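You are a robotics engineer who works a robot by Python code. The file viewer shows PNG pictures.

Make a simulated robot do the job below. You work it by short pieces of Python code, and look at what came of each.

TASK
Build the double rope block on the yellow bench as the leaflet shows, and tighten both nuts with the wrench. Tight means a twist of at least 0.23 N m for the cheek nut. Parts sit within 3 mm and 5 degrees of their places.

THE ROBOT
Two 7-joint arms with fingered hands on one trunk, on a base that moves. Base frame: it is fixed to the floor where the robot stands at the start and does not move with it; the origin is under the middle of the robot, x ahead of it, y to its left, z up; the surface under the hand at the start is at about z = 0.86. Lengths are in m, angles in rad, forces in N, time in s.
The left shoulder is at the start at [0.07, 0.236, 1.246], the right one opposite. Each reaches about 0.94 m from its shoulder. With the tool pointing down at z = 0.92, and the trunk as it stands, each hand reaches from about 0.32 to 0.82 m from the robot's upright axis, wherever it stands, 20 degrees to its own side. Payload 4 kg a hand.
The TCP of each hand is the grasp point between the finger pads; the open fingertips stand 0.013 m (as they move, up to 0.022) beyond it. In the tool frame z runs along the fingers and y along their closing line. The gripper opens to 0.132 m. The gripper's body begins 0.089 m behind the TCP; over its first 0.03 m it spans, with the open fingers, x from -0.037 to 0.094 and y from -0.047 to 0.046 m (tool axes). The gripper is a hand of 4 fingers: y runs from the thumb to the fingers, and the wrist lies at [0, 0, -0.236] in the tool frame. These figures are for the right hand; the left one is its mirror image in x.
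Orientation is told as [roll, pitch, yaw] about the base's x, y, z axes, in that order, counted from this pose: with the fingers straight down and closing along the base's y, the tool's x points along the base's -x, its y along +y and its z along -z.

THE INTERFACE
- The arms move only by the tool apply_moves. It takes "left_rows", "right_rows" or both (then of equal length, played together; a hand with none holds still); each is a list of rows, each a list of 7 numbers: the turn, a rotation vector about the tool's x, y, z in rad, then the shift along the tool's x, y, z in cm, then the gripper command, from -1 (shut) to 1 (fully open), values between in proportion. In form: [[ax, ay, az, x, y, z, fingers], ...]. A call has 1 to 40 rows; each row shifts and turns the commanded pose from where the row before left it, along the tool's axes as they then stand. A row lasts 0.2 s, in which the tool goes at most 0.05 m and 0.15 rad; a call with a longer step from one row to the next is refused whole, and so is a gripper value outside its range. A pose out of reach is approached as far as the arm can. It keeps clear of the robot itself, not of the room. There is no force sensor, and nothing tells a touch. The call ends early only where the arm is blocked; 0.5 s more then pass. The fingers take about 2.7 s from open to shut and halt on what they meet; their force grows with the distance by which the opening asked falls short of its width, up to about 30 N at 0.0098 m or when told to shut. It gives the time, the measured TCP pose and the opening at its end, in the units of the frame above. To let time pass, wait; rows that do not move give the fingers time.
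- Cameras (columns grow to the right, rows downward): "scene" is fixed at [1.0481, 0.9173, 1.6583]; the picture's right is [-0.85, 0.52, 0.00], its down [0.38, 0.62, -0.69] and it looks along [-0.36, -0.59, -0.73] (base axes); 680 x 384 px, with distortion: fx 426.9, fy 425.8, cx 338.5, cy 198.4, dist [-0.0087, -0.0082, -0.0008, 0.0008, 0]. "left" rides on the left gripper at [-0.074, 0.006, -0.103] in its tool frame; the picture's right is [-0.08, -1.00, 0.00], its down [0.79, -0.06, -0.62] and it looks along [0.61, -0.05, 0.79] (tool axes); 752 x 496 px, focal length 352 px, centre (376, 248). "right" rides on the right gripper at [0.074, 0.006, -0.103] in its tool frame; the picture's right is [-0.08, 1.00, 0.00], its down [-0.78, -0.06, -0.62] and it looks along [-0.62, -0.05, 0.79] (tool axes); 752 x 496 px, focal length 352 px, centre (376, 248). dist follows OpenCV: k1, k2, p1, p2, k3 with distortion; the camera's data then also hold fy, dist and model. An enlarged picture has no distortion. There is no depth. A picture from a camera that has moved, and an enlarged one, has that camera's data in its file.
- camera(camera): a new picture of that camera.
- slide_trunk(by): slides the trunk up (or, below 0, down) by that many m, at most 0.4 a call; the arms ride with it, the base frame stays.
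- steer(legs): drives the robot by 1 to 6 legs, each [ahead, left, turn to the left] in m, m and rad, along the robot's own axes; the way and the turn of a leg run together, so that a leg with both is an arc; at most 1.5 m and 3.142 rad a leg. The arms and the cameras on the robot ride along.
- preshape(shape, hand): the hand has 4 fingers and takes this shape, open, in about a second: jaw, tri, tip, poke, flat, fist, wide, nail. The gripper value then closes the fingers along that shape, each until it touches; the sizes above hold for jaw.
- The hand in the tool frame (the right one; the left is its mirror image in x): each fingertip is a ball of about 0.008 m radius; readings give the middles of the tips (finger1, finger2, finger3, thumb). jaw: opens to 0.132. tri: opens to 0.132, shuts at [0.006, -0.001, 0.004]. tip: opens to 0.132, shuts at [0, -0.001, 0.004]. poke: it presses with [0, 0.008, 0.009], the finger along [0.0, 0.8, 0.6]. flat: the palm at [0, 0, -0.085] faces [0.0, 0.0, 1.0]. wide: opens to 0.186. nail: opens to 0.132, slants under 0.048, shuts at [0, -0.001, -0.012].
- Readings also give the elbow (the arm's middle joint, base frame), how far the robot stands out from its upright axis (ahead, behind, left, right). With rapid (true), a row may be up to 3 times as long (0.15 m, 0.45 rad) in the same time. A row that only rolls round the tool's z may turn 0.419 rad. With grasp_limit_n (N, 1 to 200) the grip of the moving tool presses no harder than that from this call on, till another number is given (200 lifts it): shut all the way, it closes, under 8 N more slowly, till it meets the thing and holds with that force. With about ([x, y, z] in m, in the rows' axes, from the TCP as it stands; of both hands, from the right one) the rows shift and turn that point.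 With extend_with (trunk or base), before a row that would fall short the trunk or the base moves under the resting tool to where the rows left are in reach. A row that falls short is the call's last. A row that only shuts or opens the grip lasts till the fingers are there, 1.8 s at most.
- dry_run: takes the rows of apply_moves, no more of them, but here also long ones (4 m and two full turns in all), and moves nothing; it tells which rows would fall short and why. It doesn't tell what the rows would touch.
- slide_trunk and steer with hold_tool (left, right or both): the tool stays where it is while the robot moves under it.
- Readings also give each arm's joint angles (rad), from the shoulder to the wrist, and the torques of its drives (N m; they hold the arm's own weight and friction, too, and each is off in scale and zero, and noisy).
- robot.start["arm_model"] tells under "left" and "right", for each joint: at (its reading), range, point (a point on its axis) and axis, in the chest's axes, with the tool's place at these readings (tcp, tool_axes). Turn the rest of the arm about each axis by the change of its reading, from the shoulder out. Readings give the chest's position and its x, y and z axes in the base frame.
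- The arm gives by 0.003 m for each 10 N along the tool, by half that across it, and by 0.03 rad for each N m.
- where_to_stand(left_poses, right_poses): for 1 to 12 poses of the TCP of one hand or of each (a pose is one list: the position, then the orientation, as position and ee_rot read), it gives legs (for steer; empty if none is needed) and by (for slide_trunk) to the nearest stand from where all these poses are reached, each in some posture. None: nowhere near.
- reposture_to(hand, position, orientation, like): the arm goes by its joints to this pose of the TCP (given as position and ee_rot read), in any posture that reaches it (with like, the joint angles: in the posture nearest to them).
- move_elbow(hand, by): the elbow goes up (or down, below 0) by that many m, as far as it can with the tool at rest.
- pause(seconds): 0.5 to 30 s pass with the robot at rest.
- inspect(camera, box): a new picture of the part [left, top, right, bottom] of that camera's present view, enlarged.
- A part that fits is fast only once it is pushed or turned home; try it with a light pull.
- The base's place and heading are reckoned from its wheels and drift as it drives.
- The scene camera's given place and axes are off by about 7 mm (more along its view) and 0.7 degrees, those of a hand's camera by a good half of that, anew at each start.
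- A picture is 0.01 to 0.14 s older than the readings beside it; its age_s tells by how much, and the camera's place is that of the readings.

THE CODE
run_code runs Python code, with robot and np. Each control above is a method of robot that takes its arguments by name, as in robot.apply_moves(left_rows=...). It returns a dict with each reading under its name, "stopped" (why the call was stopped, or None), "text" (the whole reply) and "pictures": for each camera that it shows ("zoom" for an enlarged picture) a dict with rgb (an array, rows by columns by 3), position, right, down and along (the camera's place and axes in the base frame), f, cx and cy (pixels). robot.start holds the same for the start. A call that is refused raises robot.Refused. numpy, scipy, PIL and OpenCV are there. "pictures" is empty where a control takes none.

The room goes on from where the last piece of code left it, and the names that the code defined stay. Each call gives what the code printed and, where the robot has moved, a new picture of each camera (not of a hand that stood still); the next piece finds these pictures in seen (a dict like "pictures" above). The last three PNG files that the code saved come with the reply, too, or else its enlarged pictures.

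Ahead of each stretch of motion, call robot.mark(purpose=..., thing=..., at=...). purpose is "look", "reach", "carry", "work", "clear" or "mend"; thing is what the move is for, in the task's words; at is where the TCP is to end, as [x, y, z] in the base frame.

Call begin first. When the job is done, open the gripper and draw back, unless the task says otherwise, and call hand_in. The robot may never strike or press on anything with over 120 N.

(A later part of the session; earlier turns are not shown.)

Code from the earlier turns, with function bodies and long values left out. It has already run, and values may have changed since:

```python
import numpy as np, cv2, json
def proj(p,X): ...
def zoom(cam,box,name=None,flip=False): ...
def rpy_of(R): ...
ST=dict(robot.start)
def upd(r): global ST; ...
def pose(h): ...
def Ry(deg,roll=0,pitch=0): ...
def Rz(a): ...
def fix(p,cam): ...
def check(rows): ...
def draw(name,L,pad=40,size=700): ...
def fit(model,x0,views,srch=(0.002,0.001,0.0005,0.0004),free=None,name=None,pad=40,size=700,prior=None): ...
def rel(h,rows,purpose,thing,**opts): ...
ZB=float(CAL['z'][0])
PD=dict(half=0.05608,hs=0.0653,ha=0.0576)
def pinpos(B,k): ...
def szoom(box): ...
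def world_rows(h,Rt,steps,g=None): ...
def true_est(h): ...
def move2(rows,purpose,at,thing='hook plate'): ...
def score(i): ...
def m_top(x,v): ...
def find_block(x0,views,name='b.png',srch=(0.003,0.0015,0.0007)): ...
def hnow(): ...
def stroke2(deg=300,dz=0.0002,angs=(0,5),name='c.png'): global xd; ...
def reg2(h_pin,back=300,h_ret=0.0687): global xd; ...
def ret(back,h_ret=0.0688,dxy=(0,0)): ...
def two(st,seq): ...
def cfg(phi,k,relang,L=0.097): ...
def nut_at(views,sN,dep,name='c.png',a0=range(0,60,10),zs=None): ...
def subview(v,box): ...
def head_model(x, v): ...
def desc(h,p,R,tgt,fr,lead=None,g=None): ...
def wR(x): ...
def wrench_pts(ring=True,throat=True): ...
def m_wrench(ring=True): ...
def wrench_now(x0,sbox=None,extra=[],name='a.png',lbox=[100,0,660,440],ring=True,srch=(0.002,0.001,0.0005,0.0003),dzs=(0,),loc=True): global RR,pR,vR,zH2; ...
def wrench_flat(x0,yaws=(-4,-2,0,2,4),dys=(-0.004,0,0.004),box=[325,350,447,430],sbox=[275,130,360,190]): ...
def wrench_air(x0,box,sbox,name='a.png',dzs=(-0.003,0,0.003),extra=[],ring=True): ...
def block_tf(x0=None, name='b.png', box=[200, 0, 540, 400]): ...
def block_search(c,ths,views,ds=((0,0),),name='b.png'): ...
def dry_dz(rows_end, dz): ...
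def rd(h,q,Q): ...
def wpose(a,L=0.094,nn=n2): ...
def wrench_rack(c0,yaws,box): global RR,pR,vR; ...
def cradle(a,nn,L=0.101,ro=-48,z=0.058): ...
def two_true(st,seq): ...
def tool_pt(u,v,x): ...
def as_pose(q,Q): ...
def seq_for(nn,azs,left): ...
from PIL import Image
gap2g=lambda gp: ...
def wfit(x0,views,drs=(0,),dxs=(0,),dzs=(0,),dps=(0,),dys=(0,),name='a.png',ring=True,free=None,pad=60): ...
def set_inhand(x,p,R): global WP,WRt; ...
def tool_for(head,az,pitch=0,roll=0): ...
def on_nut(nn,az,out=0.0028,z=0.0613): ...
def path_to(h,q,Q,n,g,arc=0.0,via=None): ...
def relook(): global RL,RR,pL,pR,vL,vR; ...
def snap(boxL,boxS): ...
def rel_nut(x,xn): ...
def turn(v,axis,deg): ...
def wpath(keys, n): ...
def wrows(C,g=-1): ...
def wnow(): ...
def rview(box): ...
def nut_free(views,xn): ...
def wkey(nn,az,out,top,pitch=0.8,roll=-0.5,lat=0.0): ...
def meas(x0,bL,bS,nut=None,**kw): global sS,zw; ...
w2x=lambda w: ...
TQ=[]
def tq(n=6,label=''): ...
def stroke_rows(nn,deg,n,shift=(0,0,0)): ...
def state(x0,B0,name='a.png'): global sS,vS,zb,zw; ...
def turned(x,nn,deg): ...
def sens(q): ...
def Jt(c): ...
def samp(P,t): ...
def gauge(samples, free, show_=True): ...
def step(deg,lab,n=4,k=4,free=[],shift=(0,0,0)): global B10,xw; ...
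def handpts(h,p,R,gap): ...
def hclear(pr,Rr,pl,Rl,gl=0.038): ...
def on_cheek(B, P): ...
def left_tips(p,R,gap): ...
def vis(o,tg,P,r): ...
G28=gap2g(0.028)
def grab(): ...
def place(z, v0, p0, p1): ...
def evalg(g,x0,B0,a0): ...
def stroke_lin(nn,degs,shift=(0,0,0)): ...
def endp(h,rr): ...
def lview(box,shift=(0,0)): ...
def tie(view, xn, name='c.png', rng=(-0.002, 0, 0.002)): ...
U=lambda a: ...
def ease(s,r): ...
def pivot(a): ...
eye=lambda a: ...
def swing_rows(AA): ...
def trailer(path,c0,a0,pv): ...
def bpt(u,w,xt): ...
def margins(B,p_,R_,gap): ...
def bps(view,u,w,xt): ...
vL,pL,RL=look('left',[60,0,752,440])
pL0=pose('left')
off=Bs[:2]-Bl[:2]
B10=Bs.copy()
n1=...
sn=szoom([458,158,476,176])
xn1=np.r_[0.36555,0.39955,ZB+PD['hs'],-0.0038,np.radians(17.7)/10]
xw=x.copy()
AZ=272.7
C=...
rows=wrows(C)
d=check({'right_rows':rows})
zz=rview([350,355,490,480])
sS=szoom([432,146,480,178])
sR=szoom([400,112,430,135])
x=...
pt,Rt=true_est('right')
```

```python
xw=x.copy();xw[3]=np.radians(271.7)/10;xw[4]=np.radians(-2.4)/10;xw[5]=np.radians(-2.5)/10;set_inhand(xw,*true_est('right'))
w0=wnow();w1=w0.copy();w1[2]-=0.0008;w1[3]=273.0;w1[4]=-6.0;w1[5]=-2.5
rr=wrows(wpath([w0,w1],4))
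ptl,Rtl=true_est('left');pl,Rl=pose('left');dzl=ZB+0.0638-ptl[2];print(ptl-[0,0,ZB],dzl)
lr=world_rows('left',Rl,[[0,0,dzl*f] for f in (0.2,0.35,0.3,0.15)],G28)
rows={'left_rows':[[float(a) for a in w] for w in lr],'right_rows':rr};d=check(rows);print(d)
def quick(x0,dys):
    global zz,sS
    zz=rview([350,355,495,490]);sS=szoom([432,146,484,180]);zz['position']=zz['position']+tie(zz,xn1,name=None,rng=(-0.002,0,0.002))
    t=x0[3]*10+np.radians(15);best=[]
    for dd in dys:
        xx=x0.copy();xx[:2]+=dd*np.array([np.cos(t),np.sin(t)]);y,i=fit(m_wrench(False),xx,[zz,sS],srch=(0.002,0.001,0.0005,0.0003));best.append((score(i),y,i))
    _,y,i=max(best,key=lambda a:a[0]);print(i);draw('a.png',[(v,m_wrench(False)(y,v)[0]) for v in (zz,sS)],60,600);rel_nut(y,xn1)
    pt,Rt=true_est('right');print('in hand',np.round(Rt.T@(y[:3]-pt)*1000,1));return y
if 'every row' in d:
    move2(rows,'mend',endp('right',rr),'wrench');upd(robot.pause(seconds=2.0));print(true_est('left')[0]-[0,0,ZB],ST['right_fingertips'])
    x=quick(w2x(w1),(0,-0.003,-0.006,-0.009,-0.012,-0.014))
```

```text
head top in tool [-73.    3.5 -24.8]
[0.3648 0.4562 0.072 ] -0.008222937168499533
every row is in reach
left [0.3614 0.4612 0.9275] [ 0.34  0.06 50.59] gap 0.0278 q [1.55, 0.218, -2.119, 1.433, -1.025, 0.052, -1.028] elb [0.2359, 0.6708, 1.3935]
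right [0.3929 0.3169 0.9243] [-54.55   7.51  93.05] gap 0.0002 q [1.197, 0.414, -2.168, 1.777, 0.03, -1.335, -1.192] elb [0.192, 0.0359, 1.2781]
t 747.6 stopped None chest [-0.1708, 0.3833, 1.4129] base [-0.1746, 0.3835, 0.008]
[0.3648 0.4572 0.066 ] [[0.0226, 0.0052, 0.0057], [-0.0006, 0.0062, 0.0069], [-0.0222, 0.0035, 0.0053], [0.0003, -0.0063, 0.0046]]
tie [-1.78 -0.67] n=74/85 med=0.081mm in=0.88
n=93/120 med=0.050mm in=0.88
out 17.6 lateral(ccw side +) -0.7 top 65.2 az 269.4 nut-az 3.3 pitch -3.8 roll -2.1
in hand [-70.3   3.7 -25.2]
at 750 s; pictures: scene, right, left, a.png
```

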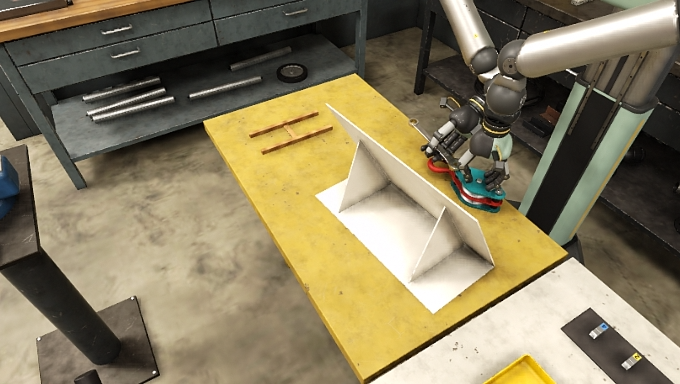

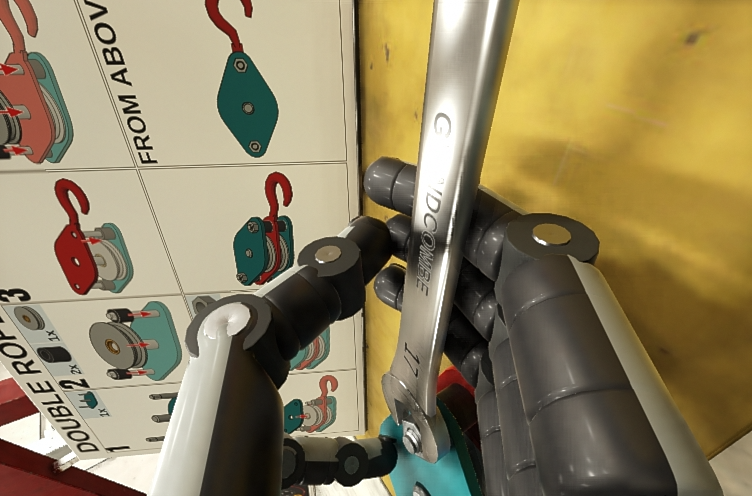

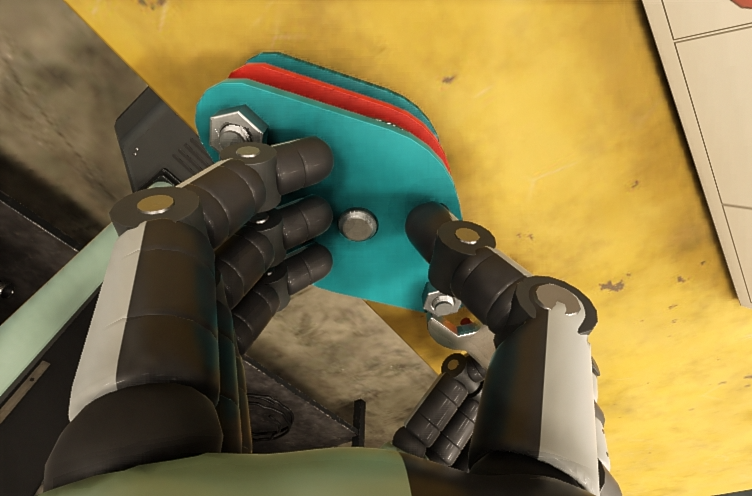

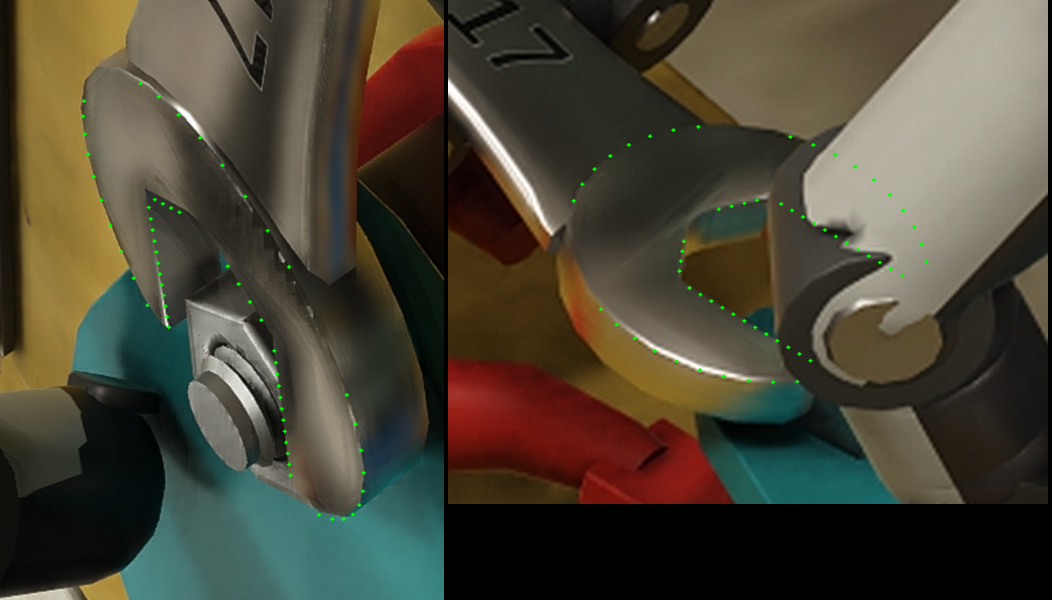

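```python
pl,Rl=pose('left')
r=rel('left',world_rows('left',Rl,[[0,0,0.004],[0,0,0.003]],G28),'mend','block');print(true_est('left')[0]-[0,0,ZB],ST['right_fingertips'])
zl=lview([410,275,500,360],off);Image.fromarray(zl['rgb']).save('/tmp/l.png')
zr=zoom('right',[365,375,465,465]);Image.fromarray(zr['rgb']).save('/tmp/r.png')
r=robot.camera(camera='right');Image.fromarray(r['pictures']['right']['rgb']).save('/tmp/r2.png')
```

```text
left [0.3615 0.4602 0.9336] [ 0.34  0.06 50.59] gap 0.028 q [1.56, 0.223, -2.112, 1.445, -1.033, 0.054, -1.023] elb [0.2358, 0.6714, 1.3938]
right [0.3929 0.3165 0.9244] [-54.55   7.51  93.05] gap 0.0002 q [1.197, 0.415, -2.169, 1.778, 0.03, -1.335, -1.192] elb [0.192, 0.0359, 1.2781]
t 750.9 stopped None chest [-0.1706, 0.3831, 1.4129] base [-0.1746, 0.3835, 0.008]
[[-0.0235, 0.022, 0.0052], [0.0001, 0.0222, 0.0067], [0.0219, 0.0218, 0.0053], [0.0, -0.0234, 0.0033]]
[0.365  0.456  0.0721] [[0.0228, -0.0003, 0.0039], [-0.0002, 0.0081, 0.0072], [-0.0229, -0.0014, 0.003], [0.0004, -0.0004, 0.0017]]
at 752 s; pictures: scene, left, l.png, r.png, r2.png
```

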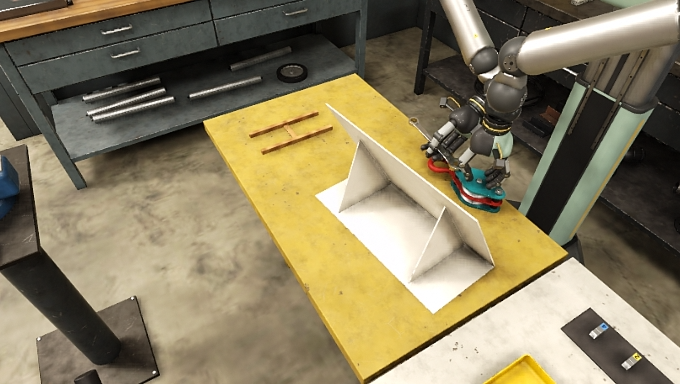

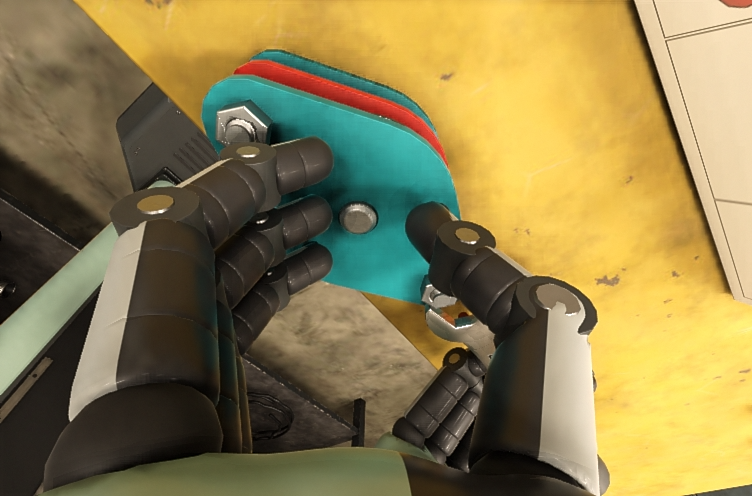

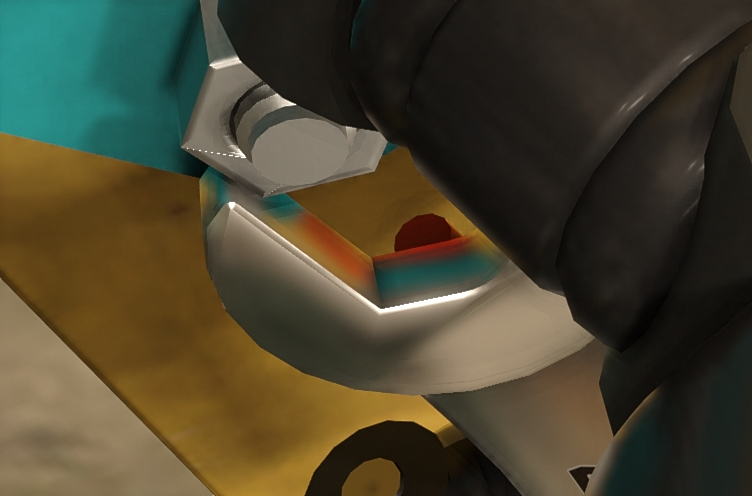

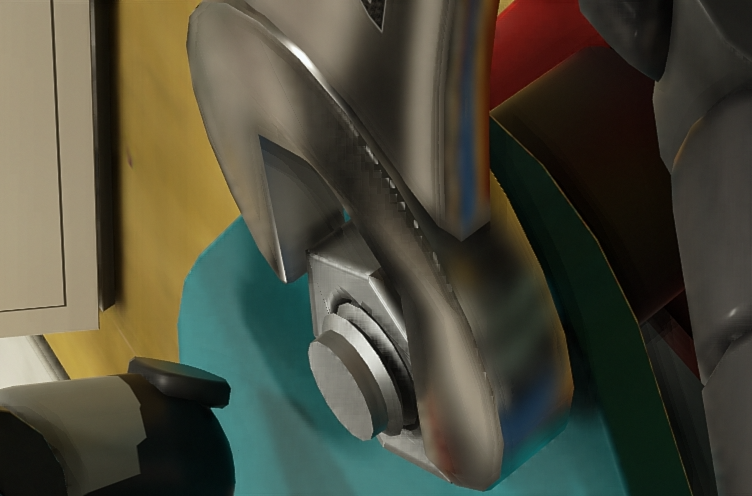

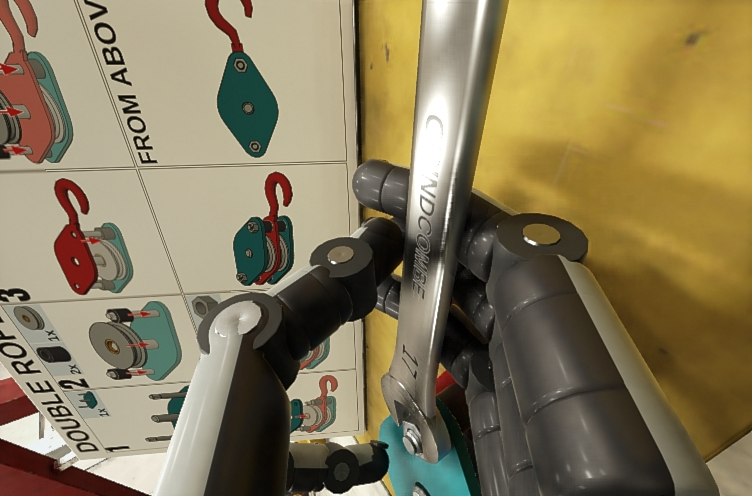

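```python
zz=rview([350,355,490,480]);zz['position']=zz['position']+tie(zz,xn1,name=None,rng=(-0.002,0,0.002))
zl=lview([410,275,500,360],off);zl['position']=zl['position']+tie(zl,xn1,name='c.png',rng=(-0.001,0,0.001))
sS=szoom([432,146,480,178]);sR=szoom([400,110,430,132])
Image.fromarray(sR['rgb']).save('/tmp/s.png')
x=wfit(x,[zz,zl,sS],pad=60,ring=False,dxs=(-0.001,0.001),dzs=(-0.001,0.001),dps=(0,-3),name='/tmp/x.png');rel_nut(x,xn1)
draw('a.png',[(v,m_wrench(False)(x,v)[0]) for v in (zz,zl,sS)],40,450)
print(proj(sR,np.array([x[:3]+wR(x)@[0.1827,0,0.0021]])))
```

```text
tie [-2.08 -0.75] n=66/85 med=0.066mm in=0.91
tie [-0.06  1.78] n=51/85 med=0.052mm in=0.94
92.4 [369.62 383.34  64.93] [268.41  -4.97  -0.69] n=110/180 med=0.044mm in=0.88
91.6 [369.64 383.24  64.95] [269.38  -4.59  -0.87] n=124/180 med=0.051mm in=0.78
91.6 [369.62 383.35  64.93] [268.38  -5.    -0.67] n=109/180 med=0.043mm in=0.88
out 16.7 lateral(ccw side +) 0.2 top 64.9 az 268.4 nut-az 4.3 pitch -5.0 roll -0.7
[[321.9772 195.5324]]
at 758 s; pictures: s.png, x.png, a.png
```

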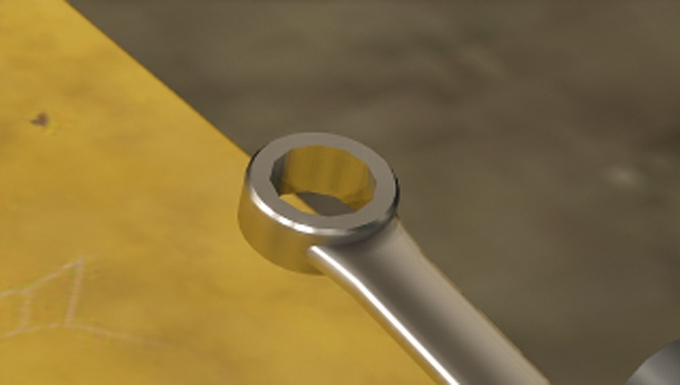

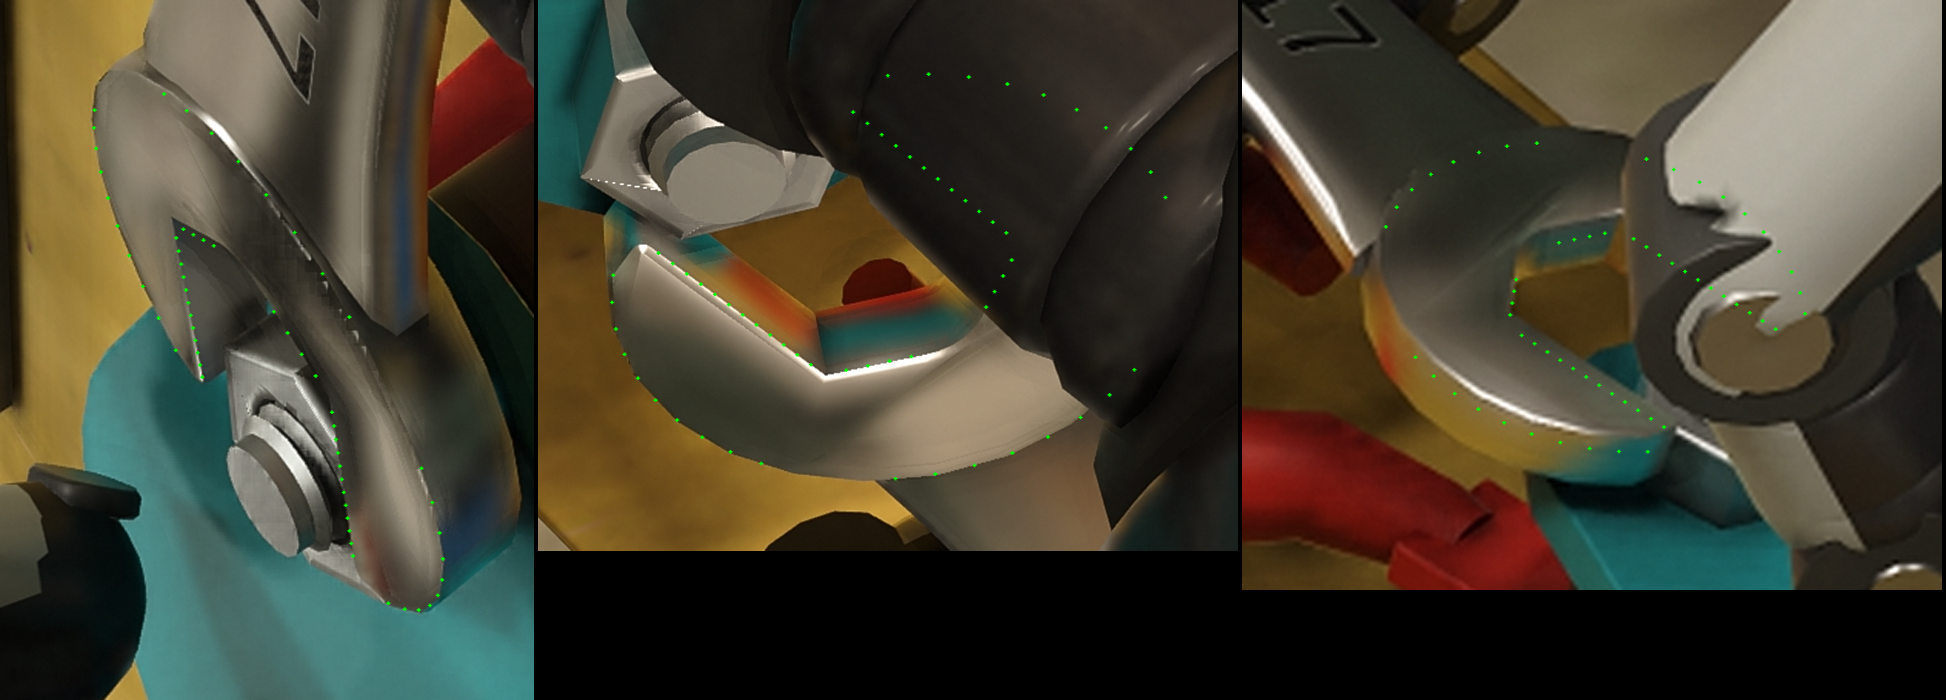

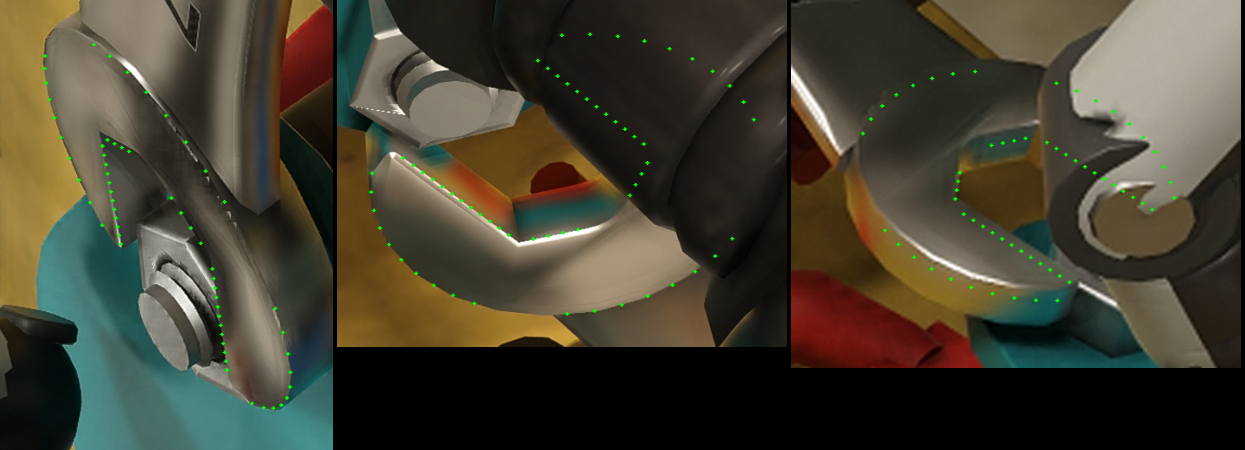

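```python
def nut1_update(a0=None):
    global B10,xn1
    B10=find_block(B10,[szoom([435,150,520,220])],name=None,srch=(0.003,0.0015,0.0005))
    xn1=xn1.copy();xn1[:2]=pinpos(B10,-1)+[0.00005,0.0002]
def meas1(x0,dys=(0,),fitnut=True,box=[350,355,495,490]):
    global zz,zl,sS,xn1
    zz=rview(box);zl=lview([405,265,500,360],off);sS=szoom([432,146,484,180])
    zz['position']=zz['position']+tie(zz,xn1,name=None,rng=(-0.002,0,0.002));zl['position']=zl['position']+tie(zl,xn1,name=None,rng=(-0.002,0,0.002))
    if fitnut:
        a=np.degrees(xn1[4]*10);xr=nut_at([zz,zl],xn1[:2],-0.0038,a0=(a-4,a,a+4),name='c.png');xn1[4]=xr[4]
    t=x0[3]*10+np.radians(15);best=[]
    for dd in dys:
      for dx in (-0.001,0.001):
        for dz in (-0.001,0.001):
          xx=x0.copy();xx[:2]+=dd*np.array([np.cos(t),np.sin(t)])+dx*np.array([-np.sin(t),np.cos(t)]);xx[2]+=dz;y,i=fit(m_wrench(False),xx,[zz,zl,sS],srch=(0.002,0.001,0.0005,0.0003));best.append((score(i),y,i))
    _,y,i=max(best,key=lambda a:a[0]);print(i);draw('a.png',[(v,m_wrench(False)(y,v)[0]) for v in (zz,zl,sS)],40,450);rel_nut(y,xn1)
    pt,Rt=true_est('right');print('in hand',np.round(Rt.T@(y[:3]-pt)*1000,1),'rel yaw %.1f'%((np.degrees(y[3]*10-rpy_of(Rt)[2]))%360-180));return y
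old=xn1.copy();nut1_update();print((xn1-old)[:2]*1000)
x[:2]+=(xn1-old)[:2];x=meas1(x)
```

```text
block [354.5 452.8] 9.3 n=118/152 med=0.149mm in=0.57
[-1.864  -1.9064]
tie [-0.82  0.06] n=72/85 med=0.069mm in=0.92
tie [-1.01  0.12] n=56/85 med=0.043mm in=0.95
nut [363.7 397.6] top over stud top -3.75 ang 15.3 n=130/170 med=0.040mm in=0.94
n=127/180 med=0.066mm in=0.79
out 16.8 lateral(ccw side +) 0.3 top 65.0 az 268.4 nut-az 1.9 pitch -5.4 roll -1.1
in hand [-69.5   4.8 -26.1] rel yaw -4.1
at 761 s; pictures: c.png, a.png
```

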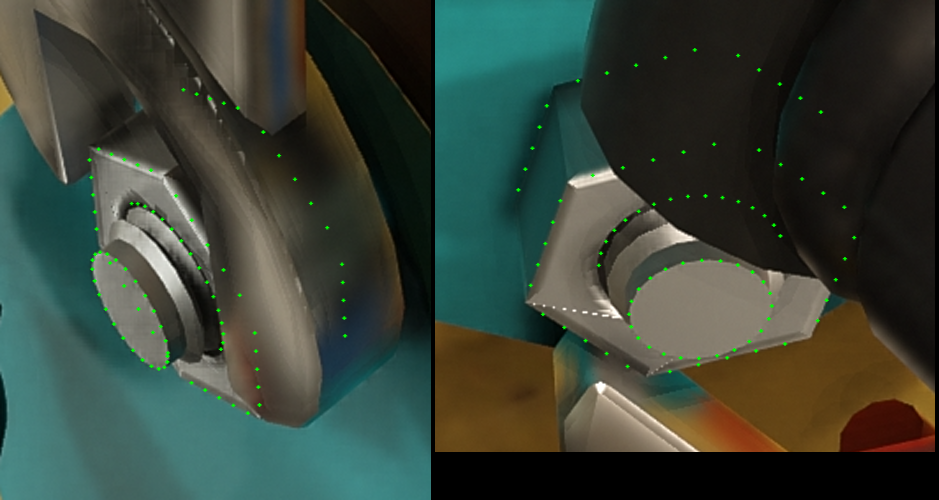

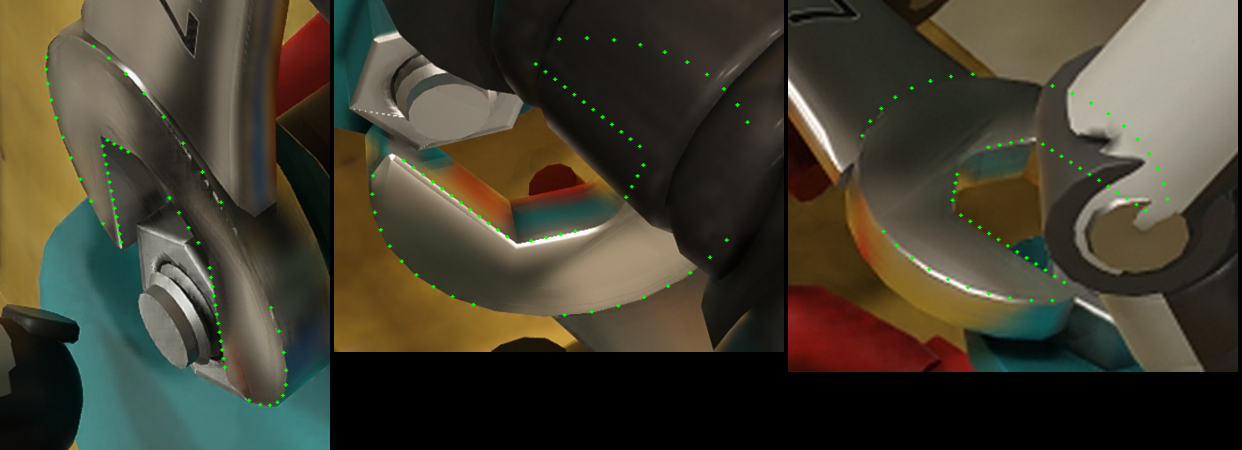

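```python
xw=x.copy();pt,Rt=true_est('right')
uh=np.r_[U(np.degrees(xw[3]*10)),0];nl=np.array([-uh[1],uh[0],0])
# nominal cradle as measured at the first nut
WP=np.array([-0.087,0.0102,-0.0256]);WRt=Ry(100.3,-50.5,-0.46).T@wR(np.r_[0,0,0,np.radians([282.94,-0.06,0.3])/10])
q,Q=tool_for(xw[:3]+[0,0,-0.0008],268.0,-3.0,0.5);print(pt-[0,0,ZB],q-[0,0,ZB],np.degrees(rpy_of(Q)),'along',(q-pt)@uh*1000,'lateral',(q-pt)@nl*1000)
rows=path_to('right',q,Q,7,-1,via=(pt+q)/2-0.003*nl-0.002*uh);d=check({'right_rows':rows});print(d)
if 'every row' in d:
    r=rel('right',rows,'mend','wrench');nut1_update()
    x=meas1(w2x(wkey(xn1,268,0.017,0.064,pitch=-3,roll=0)),dys=(0,0.004,0.008,0.016))
```

```text
[0.3949 0.312  0.0629] [0.387  0.2922 0.0597] [-50.8352   2.4677  85.3595] along 20.052809062811626 lateral -7.353441242282734
every row is in reach
left [0.3616 0.4602 0.9335] [ 0.34  0.06 50.59] gap 0.028 q [1.56, 0.222, -2.112, 1.443, -1.033, 0.054, -1.023] elb [0.2372, 0.6724, 1.3928]
right [0.3855 0.2949 0.9207] [-51.11   2.69  86.46] gap 0.0002 q [1.084, 0.511, -1.997, 1.808, -0.019, -1.344, -1.175] elb [0.1677, 0.0042, 1.2552]
t 765.1 stopped None chest [-0.1706, 0.3832, 1.4129] base [-0.1746, 0.3835, 0.008]
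[[0.0233, -0.0008, 0.0036], [-0.0002, 0.0081, 0.0072], [-0.0235, -0.001, 0.0041], [0.0004, -0.0004, 0.0017]]
block [354.6 452.9] 9.4 n=118/152 med=0.180mm in=0.55
tie [-1.63  0.29] n=66/85 med=0.065mm in=0.95
tie [-1.11  0.14] n=57/85 med=0.032mm in=0.98
nut [363.8 397.8] top over stud top -3.75 ang 15.1 n=123/170 med=0.032mm in=0.98
n=129/180 med=0.053mm in=0.76
out 17.5 lateral(ccw side +) 0.3 top 64.5 az 268.1 nut-az 2.1 pitch -2.6 roll -1.5
in hand [-88.2   8.8 -26. ] rel yaw 2.2
at 765 s; pictures: scene, right, c.png, a.png
```

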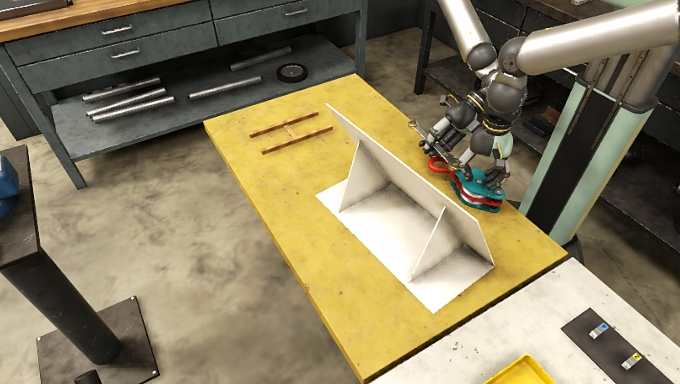

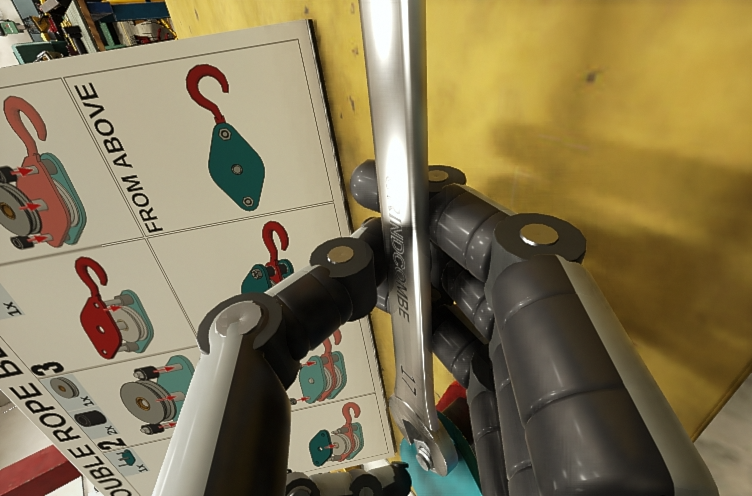

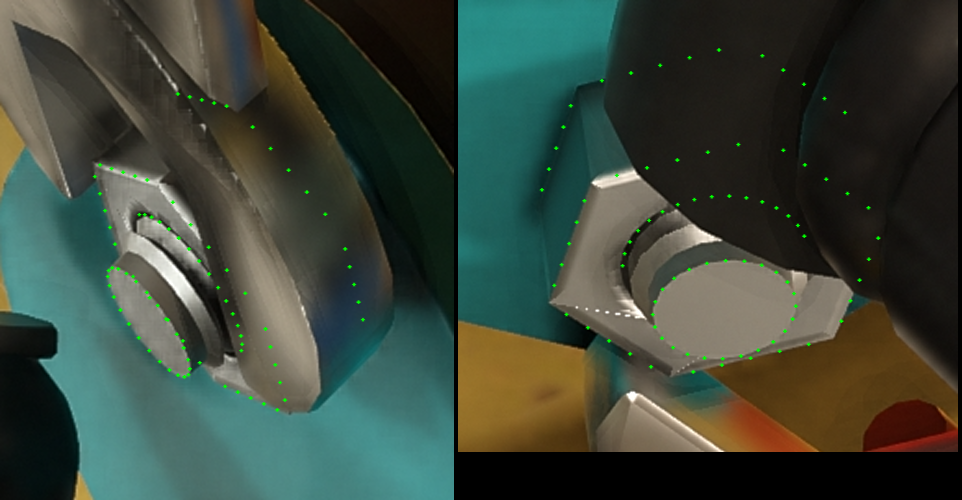

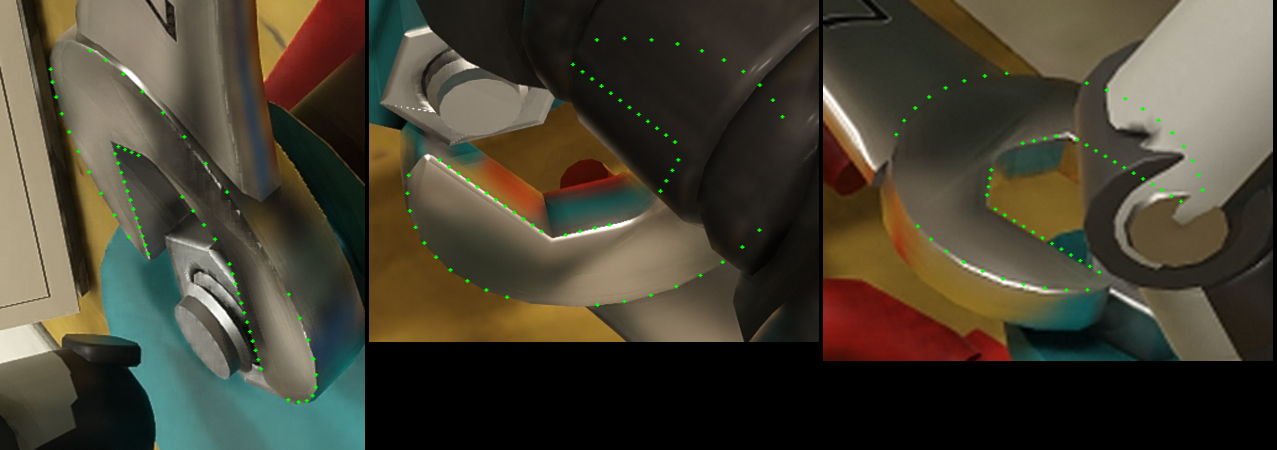

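```python
xw=x.copy();set_inhand(xw,*true_est('right'));AZ=np.degrees(xn1[4]*10)+255.2
C=np.array([wkey(xn1,a,o,tp,pitch=-2.5,roll=ro) for a,o,tp,ro in [(AZ-0.8,0.0178,0.0642,-0.2),(AZ+0.2,0.0178,0.0638,0.8),(AZ+0.2,0.0165,0.0634,0.8),(AZ+0.1,0.014,0.0631,0.8),(AZ,0.0115,0.063,0.8)]])
rows=wrows(C);d=check({'right_rows':rows});print(d)
if 'every row' in d:
    r=rel('right',rows,'mend','wrench');print(wnow())
    x=meas1(w2x(C[-1]),dys=(0,0.003,0.006),fitnut=False)
```

```text
head top in tool [-88.2   8.8 -26. ]
every row is in reach
left [0.3617 0.4601 0.9336] [ 0.34  0.06 50.59] gap 0.028 q [1.56, 0.222, -2.112, 1.445, -1.033, 0.054, -1.023] elb [0.2372, 0.6724, 1.3928]
right [0.3881 0.3037 0.9196] [-52.88   2.23  88.46] gap 0.0002 q [1.157, 0.471, -2.121, 1.798, 0.056, -1.321, -1.15] elb [0.1844, 0.0169, 1.269]
t 766.7 stopped None chest [-0.1705, 0.3831, 1.4129] base [-0.1746, 0.3835, 0.008]
[[0.0233, -0.0008, 0.0036], [-0.0002, 0.0081, 0.0072], [-0.0228, -0.0017, 0.0036], [0.0004, -0.0004, 0.0017]]
[  0.3673   0.3887   0.9248 270.071   -2.1821   0.3029]
tie [-1.25 -0.71] n=72/85 med=0.072mm in=0.83
tie [-1.19  0.2 ] n=54/85 med=0.032mm in=0.98
n=128/180 med=0.059mm in=0.83
out 11.7 lateral(ccw side +) 0.1 top 64.7 az 270.8 nut-az -0.6 pitch -1.8 roll -2.0
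in hand [-86.    7.9 -26.8] rel yaw 2.9
at 767 s; pictures: scene, right, a.png
```

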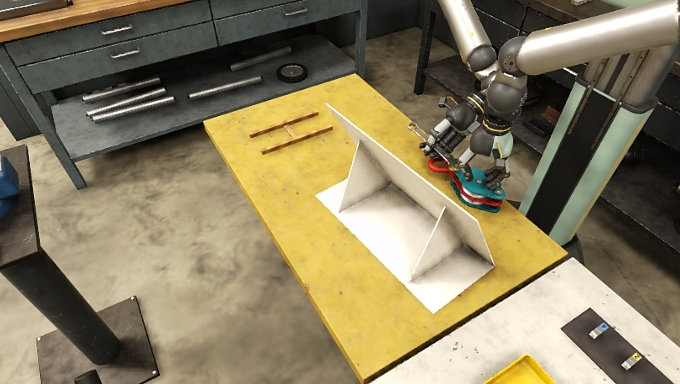

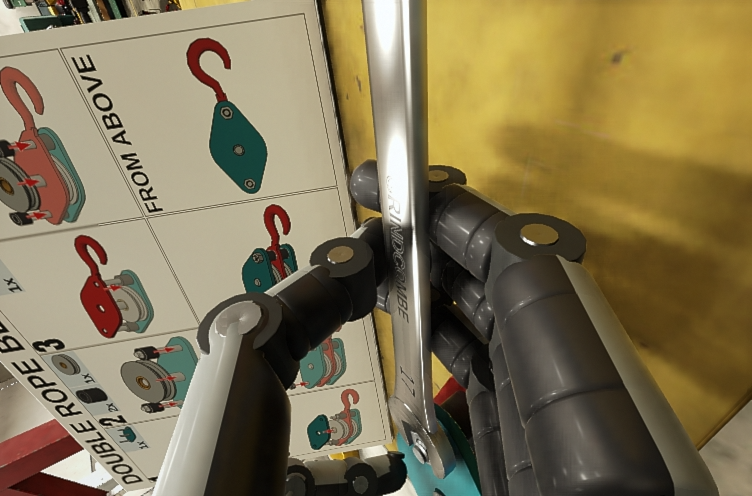

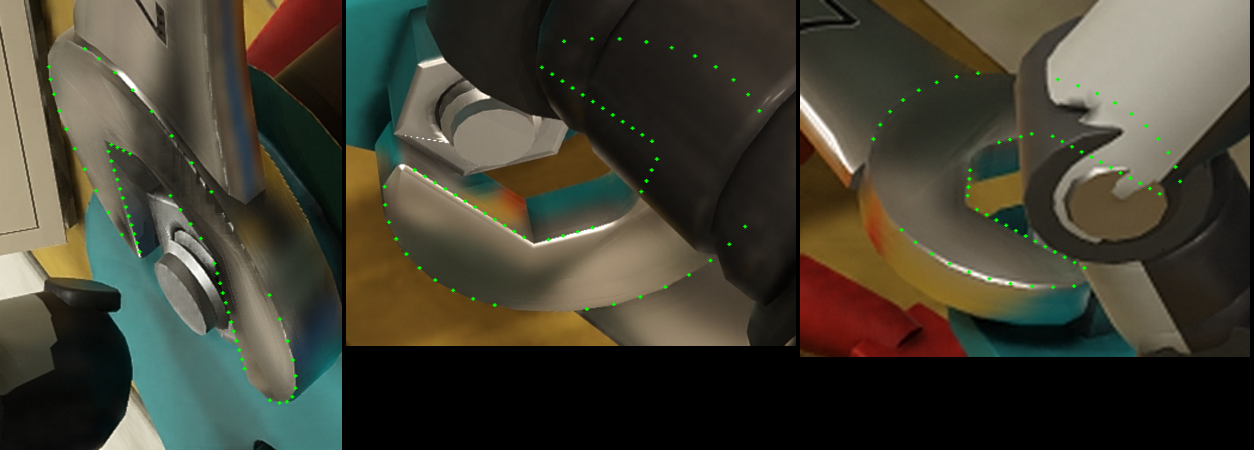

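```python
xw=x.copy();set_inhand(xw,*true_est('right'));AZ=270.4
C=np.array([wkey(xn1,AZ,o,tp,pitch=pi_,roll=-1.6) for o,tp,pi_ in [(0.0108,0.0635,-2.4),(0.0088,0.0625,-2.9),(0.0062,0.0619,-3.2),(0.004,0.0617,-3.2),(0.0026,0.0617,-3.2)]])
rows=wrows(C);d=check({'right_rows':rows});print(d)
if 'every row' in d:
    r=rel('right',rows,'carry','wrench');print(wnow(),true_est('right')[0]-[0,0,ZB]);TQ.pop();L=tq(4,'homeC')
    x=meas1(w2x(C[-1])+[0,0,0.001,0,0,0],dys=(0,0.003,0.006),fitnut=False)
```

```text
head top in tool [-86.    7.9 -26.8]
every row is in reach
left [0.3617 0.46   0.9335] [ 0.34  0.06 50.59] gap 0.028 q [1.56, 0.222, -2.112, 1.443, -1.033, 0.054, -1.023] elb [0.2372, 0.6724, 1.3928]
right [0.3855 0.3105 0.919 ] [-53.74   3.38  88.06] gap 0.0002 q [1.147, 0.436, -2.122, 1.782, 0.054, -1.363, -1.15] elb [0.1862, 0.0283, 1.2645]
t 768.1 stopped None chest [-0.1705, 0.383, 1.4129] base [-0.1746, 0.3835, 0.008]
[[0.0233, -0.0008, 0.0036], [-0.0002, 0.0081, 0.0072], [-0.0228, -0.0017, 0.0036], [0.0004, -0.0004, 0.0017]]
[  0.365    0.3936   0.9234 270.3831  -2.9595  -1.2264] [0.3874 0.3061 0.0575]
homeC first [16.58 -2.76  8.71  8.11  1.33 -0.56 -0.04] mean [16.86  -1.79   8.652  8.462  1.263 -0.418 -0.202] sd [0.351 0.219 0.278 0.292 0.035 0.034 0.015]
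tie [-1.31 -0.85] n=74/85 med=0.037mm in=0.95
tie [-1.11  0.14] n=56/85 med=0.029mm in=0.98
n=120/180 med=0.064mm in=0.82
out 3.3 lateral(ccw side +) 0.1 top 62.0 az 270.2 nut-az -0.0 pitch -2.8 roll -1.1
in hand [-87.    8.  -27.1] rel yaw 2.7
at 770 s; pictures: scene, right, a.png
```

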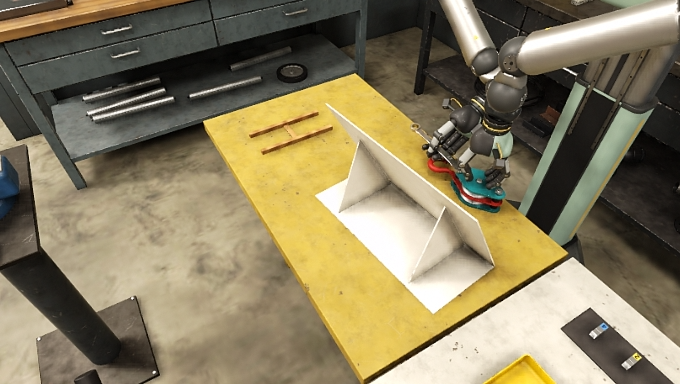

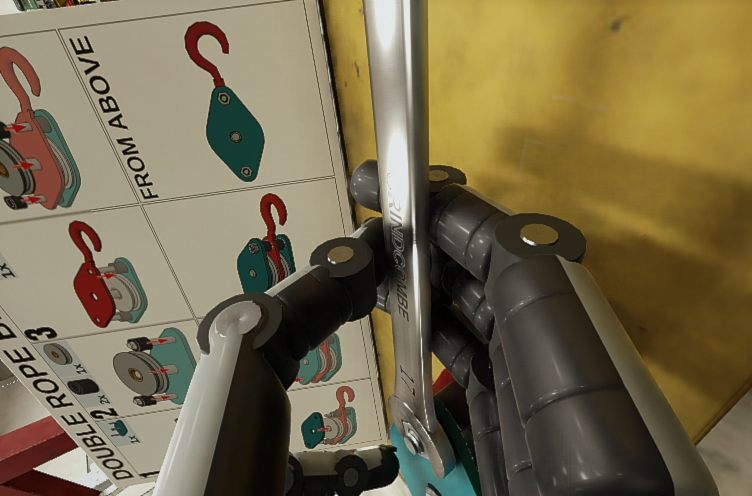

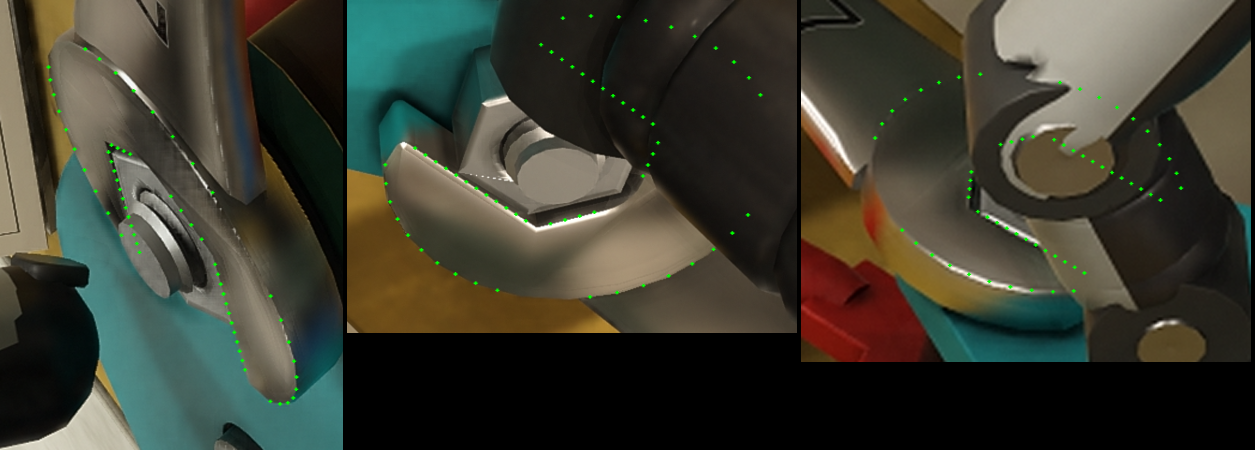

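```python
xw=x.copy()
print('reach of a 55 deg stroke:',check({'right_rows':stroke_lin(xn1,[5]*11)})[:120])
ptl,Rtl=true_est('left');pl,Rl=pose('left')
th=B10[2]*10;ax=np.array([-np.sin(th),np.cos(th)]);lt=np.array([ax[1],-ax[0]])
dl=B10[:2]+0.002*ax+0.0115*lt-ptl[:2];print('shift',dl*1000);print(margins(B10,ptl+np.r_[dl,0],Rtl,0.029))
pt,Rt=true_est('right');c=np.r_[xn1[:2],0];print([hclear(c+Rz(-np.radians(d))@(pt-c),Rz(-np.radians(d))@Rt,np.r_[ptl[:2]+dl,ZB+0.066],Rtl,0.028)[0] for d in (20,35,45,55)])
sr=stroke_lin(xn1,[2,3,4,4,4,3])
dzl=ZB+0.056-ptl[2]
lr=world_rows('left',Rl,[[dl[0]*a,dl[1]*a,dzl*f] for a,f in ((0.7,0.2),(0.3,0.3),(0,0.3),(0,0.2))],G28)+[[0,0,0,0,0,0,G28]]*len(sr)
rr=[[0,0,0,0,0,0,-1.0]]*4+sr
rows={'left_rows':[[float(a) for a in w] for w in lr],'right_rows':rr}
d=check(rows);print(d)
def grab1():
    return dict(zw=fix(zoom('left',[380,265,490,360]),'left'),zb=fix(zoom('left',[180,35,490,340]),'left'),vS=szoom([435,150,520,220]),pl=pose('left'))
def eval1(g,B0,a_guess):
    zw,zb=[place(g[k],vL,pL0,g['pl']) for k in ('zw','zb')];best=[]
    for dth,dx in ((0,0),(-3,-0.002),(-6,-0.003),(-9,-0.005),(-12,-0.006)):
        for dy in (0,-0.002):
            x,i=fit(m_top,B0+[dx,dy,np.radians(dth)/10,0],[g['vS']],free=[0,1,2],srch=(0.003,0.0015,0.0007));best.append((score(i),x))
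    Bs=find_block(max(best,key=lambda a:a[0])[1],[g['vS']],name='b.png',srch=(0.0015,0.0007))
    Bl=find_block(Bs,[zb],name=None,srch=(0.003,0.0015,0.0007))
    xn=nut_at([zw],pinpos(Bl,-1),-0.0039,a0=a_guess,name='c.png')
    th=np.degrees(Bs[2]*10);print('block %.1f (left %.1f) nut rel %.1f'%(th,np.degrees(Bl[2]*10),(np.degrees(xn[4]*10)-th)%60));xn[:2]+=Bs[:2]-Bl[:2]
    print(margins(Bs,*true_est('left'),0.029).min(0));return Bs,xn
def note_tq(lab):
    L=tq(1,lab);TQ.pop();q_=np.array(ST['right_joint angles']);TQ.append((lab+'a',q_,L[:1],None,None));TQ.append((lab+'b',q_,L[1:],None,None))
if 'every row' in d:
    move2(rows,'work',endp('right',rr),'cheek nut');ft0=ST['right_fingertips'];note_tq('C20');g=grab1();print(ft0,ST['right_fingertips'],true_est('left')[0]-[0,0,ZB])
    B11,xn=eval1(g,B10,(-5,0,5,10));_=gauge(TQ,['home','8','16','homeC'])
```

```text
reach of a 55 deg stroke: right hand would fall short: row 10, 11 (row 10: joint 6 at its end (1 is at the shoulder); short by 0.008 m and 0.07 ra
shift [0.5375 0.7774]
[[14. 37. 26. 91.]
 [31. 19. 37. 75.]
 [22. 21. 56. 64.]
 [13. 30. 76. 49.]]
[31, 22, 19, 9]
every row is in reach
left [0.3617 0.4611 0.9269] [ 0.23 -0.06 50.42] gap 0.0284 q [1.548, 0.208, -2.126, 1.412, -1.018, 0.061, -1.04] elb [0.2385, 0.6682, 1.3876]
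right [0.3508 0.3074 0.9194] [-53.51   3.44  67.84] gap 0.0002 q [0.902, 0.361, -1.848, 1.71, 0.051, -1.695, -1.152] elb [0.1531, 0.0545, 1.1983]
t 772.6 stopped None chest [-0.1722, 0.3832, 1.4124] base [-0.1746, 0.3835, 0.008]
C20 first [15.04 -3.6   7.43  9.79  0.81 -0.42 -0.16] mean [15.08 -3.1   7.8   9.72  0.86 -0.58 -0.2 ] sd [0. 0. 0. 0. 0. 0. 0.]
[[0.0229, 0.0021, 0.005], [-0.0002, 0.0081, 0.0072], [-0.0233, 0.0023, 0.0039], [0.0001, -0.0039, 0.0031]] [[0.0229, 0.0021, 0.005], [-0.0002, 0.0081, 0.0072], [-0.0233, 0.0023, 0.0039], [0.0001, -0.0039, 0.0031]] [0.3656 0.4564 0.0656]
block [355.9 450.3] 7.1 n=118/152 med=0.269mm in=0.40
block [355.1 450. ] 6.8 n=103/152 med=0.223mm in=0.45
nut [362.7 394.4] top over stud top -3.85 ang 58.4 n=73/85 med=0.034mm in=0.90
block 7.1 (left 6.8) nut rel 51.3
[15. 22. 22. 51.]
masses [ 4.07  1.43  0.29  1.1   0.09 -0.  ] chi2 106.8 n 126
home F tang 0.09+-0.15 radial -0.67 up 0.16 -> T 0.01
8 F tang 0.13+-0.14 radial -0.00 up -0.40 -> T 0.01
16 F tang 0.20+-0.14 radial 0.17 up -0.28 -> T 0.02
24 F tang 0.64+-0.40 radial -0.94 up -0.28 -> T 0.06
36 F tang 1.32+-0.45 radial 1.16 up -0.00 -> T 0.12
36b F tang 0.82+-0.45 radial 0.10 up -0.37 -> T 0.07
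46 F tang -0.45+-0.53 radial -0.31 up 0.07 -> T -0.04
61 F tang 0.40+-0.63 radial 0.14 up 0.38 -> T 0.04
65 F tang 0.49+-0.64 radial -0.93 up -0.45 -> T 0.04
B9 F tang 1.51+-0.38 radial -0.80 up -0.22 -> T 0.13
B31a F tang 0.87+-0.58 radial -0.44 up 0.17 -> T 0.08
B31b F tang 1.14+-0.58 radial -0.82 up 0.28 -> T 0.10
B55a F tang 4.48+-0.70 radial 2.72 up 0.62 -> T 0.39
B55b F tang 3.95+-0.70 radial 2.11 up 0.69 -> T 0.35
B-unl F tang -0.22+-0.54 radial -1.23 up -0.06 -> T -0.02
homeC F tang 0.09+-0.15 radial -0.97 up 0.06 -> T 0.01
C20a F tang 1.21+-0.59 radial -0.60 up -0.34 -> T 0.11
C20b F tang 0.65+-0.59 radial -0.16 up -0.02 -> T 0.06
at 774 s; pictures: scene, right, left, b.png, c.png
```

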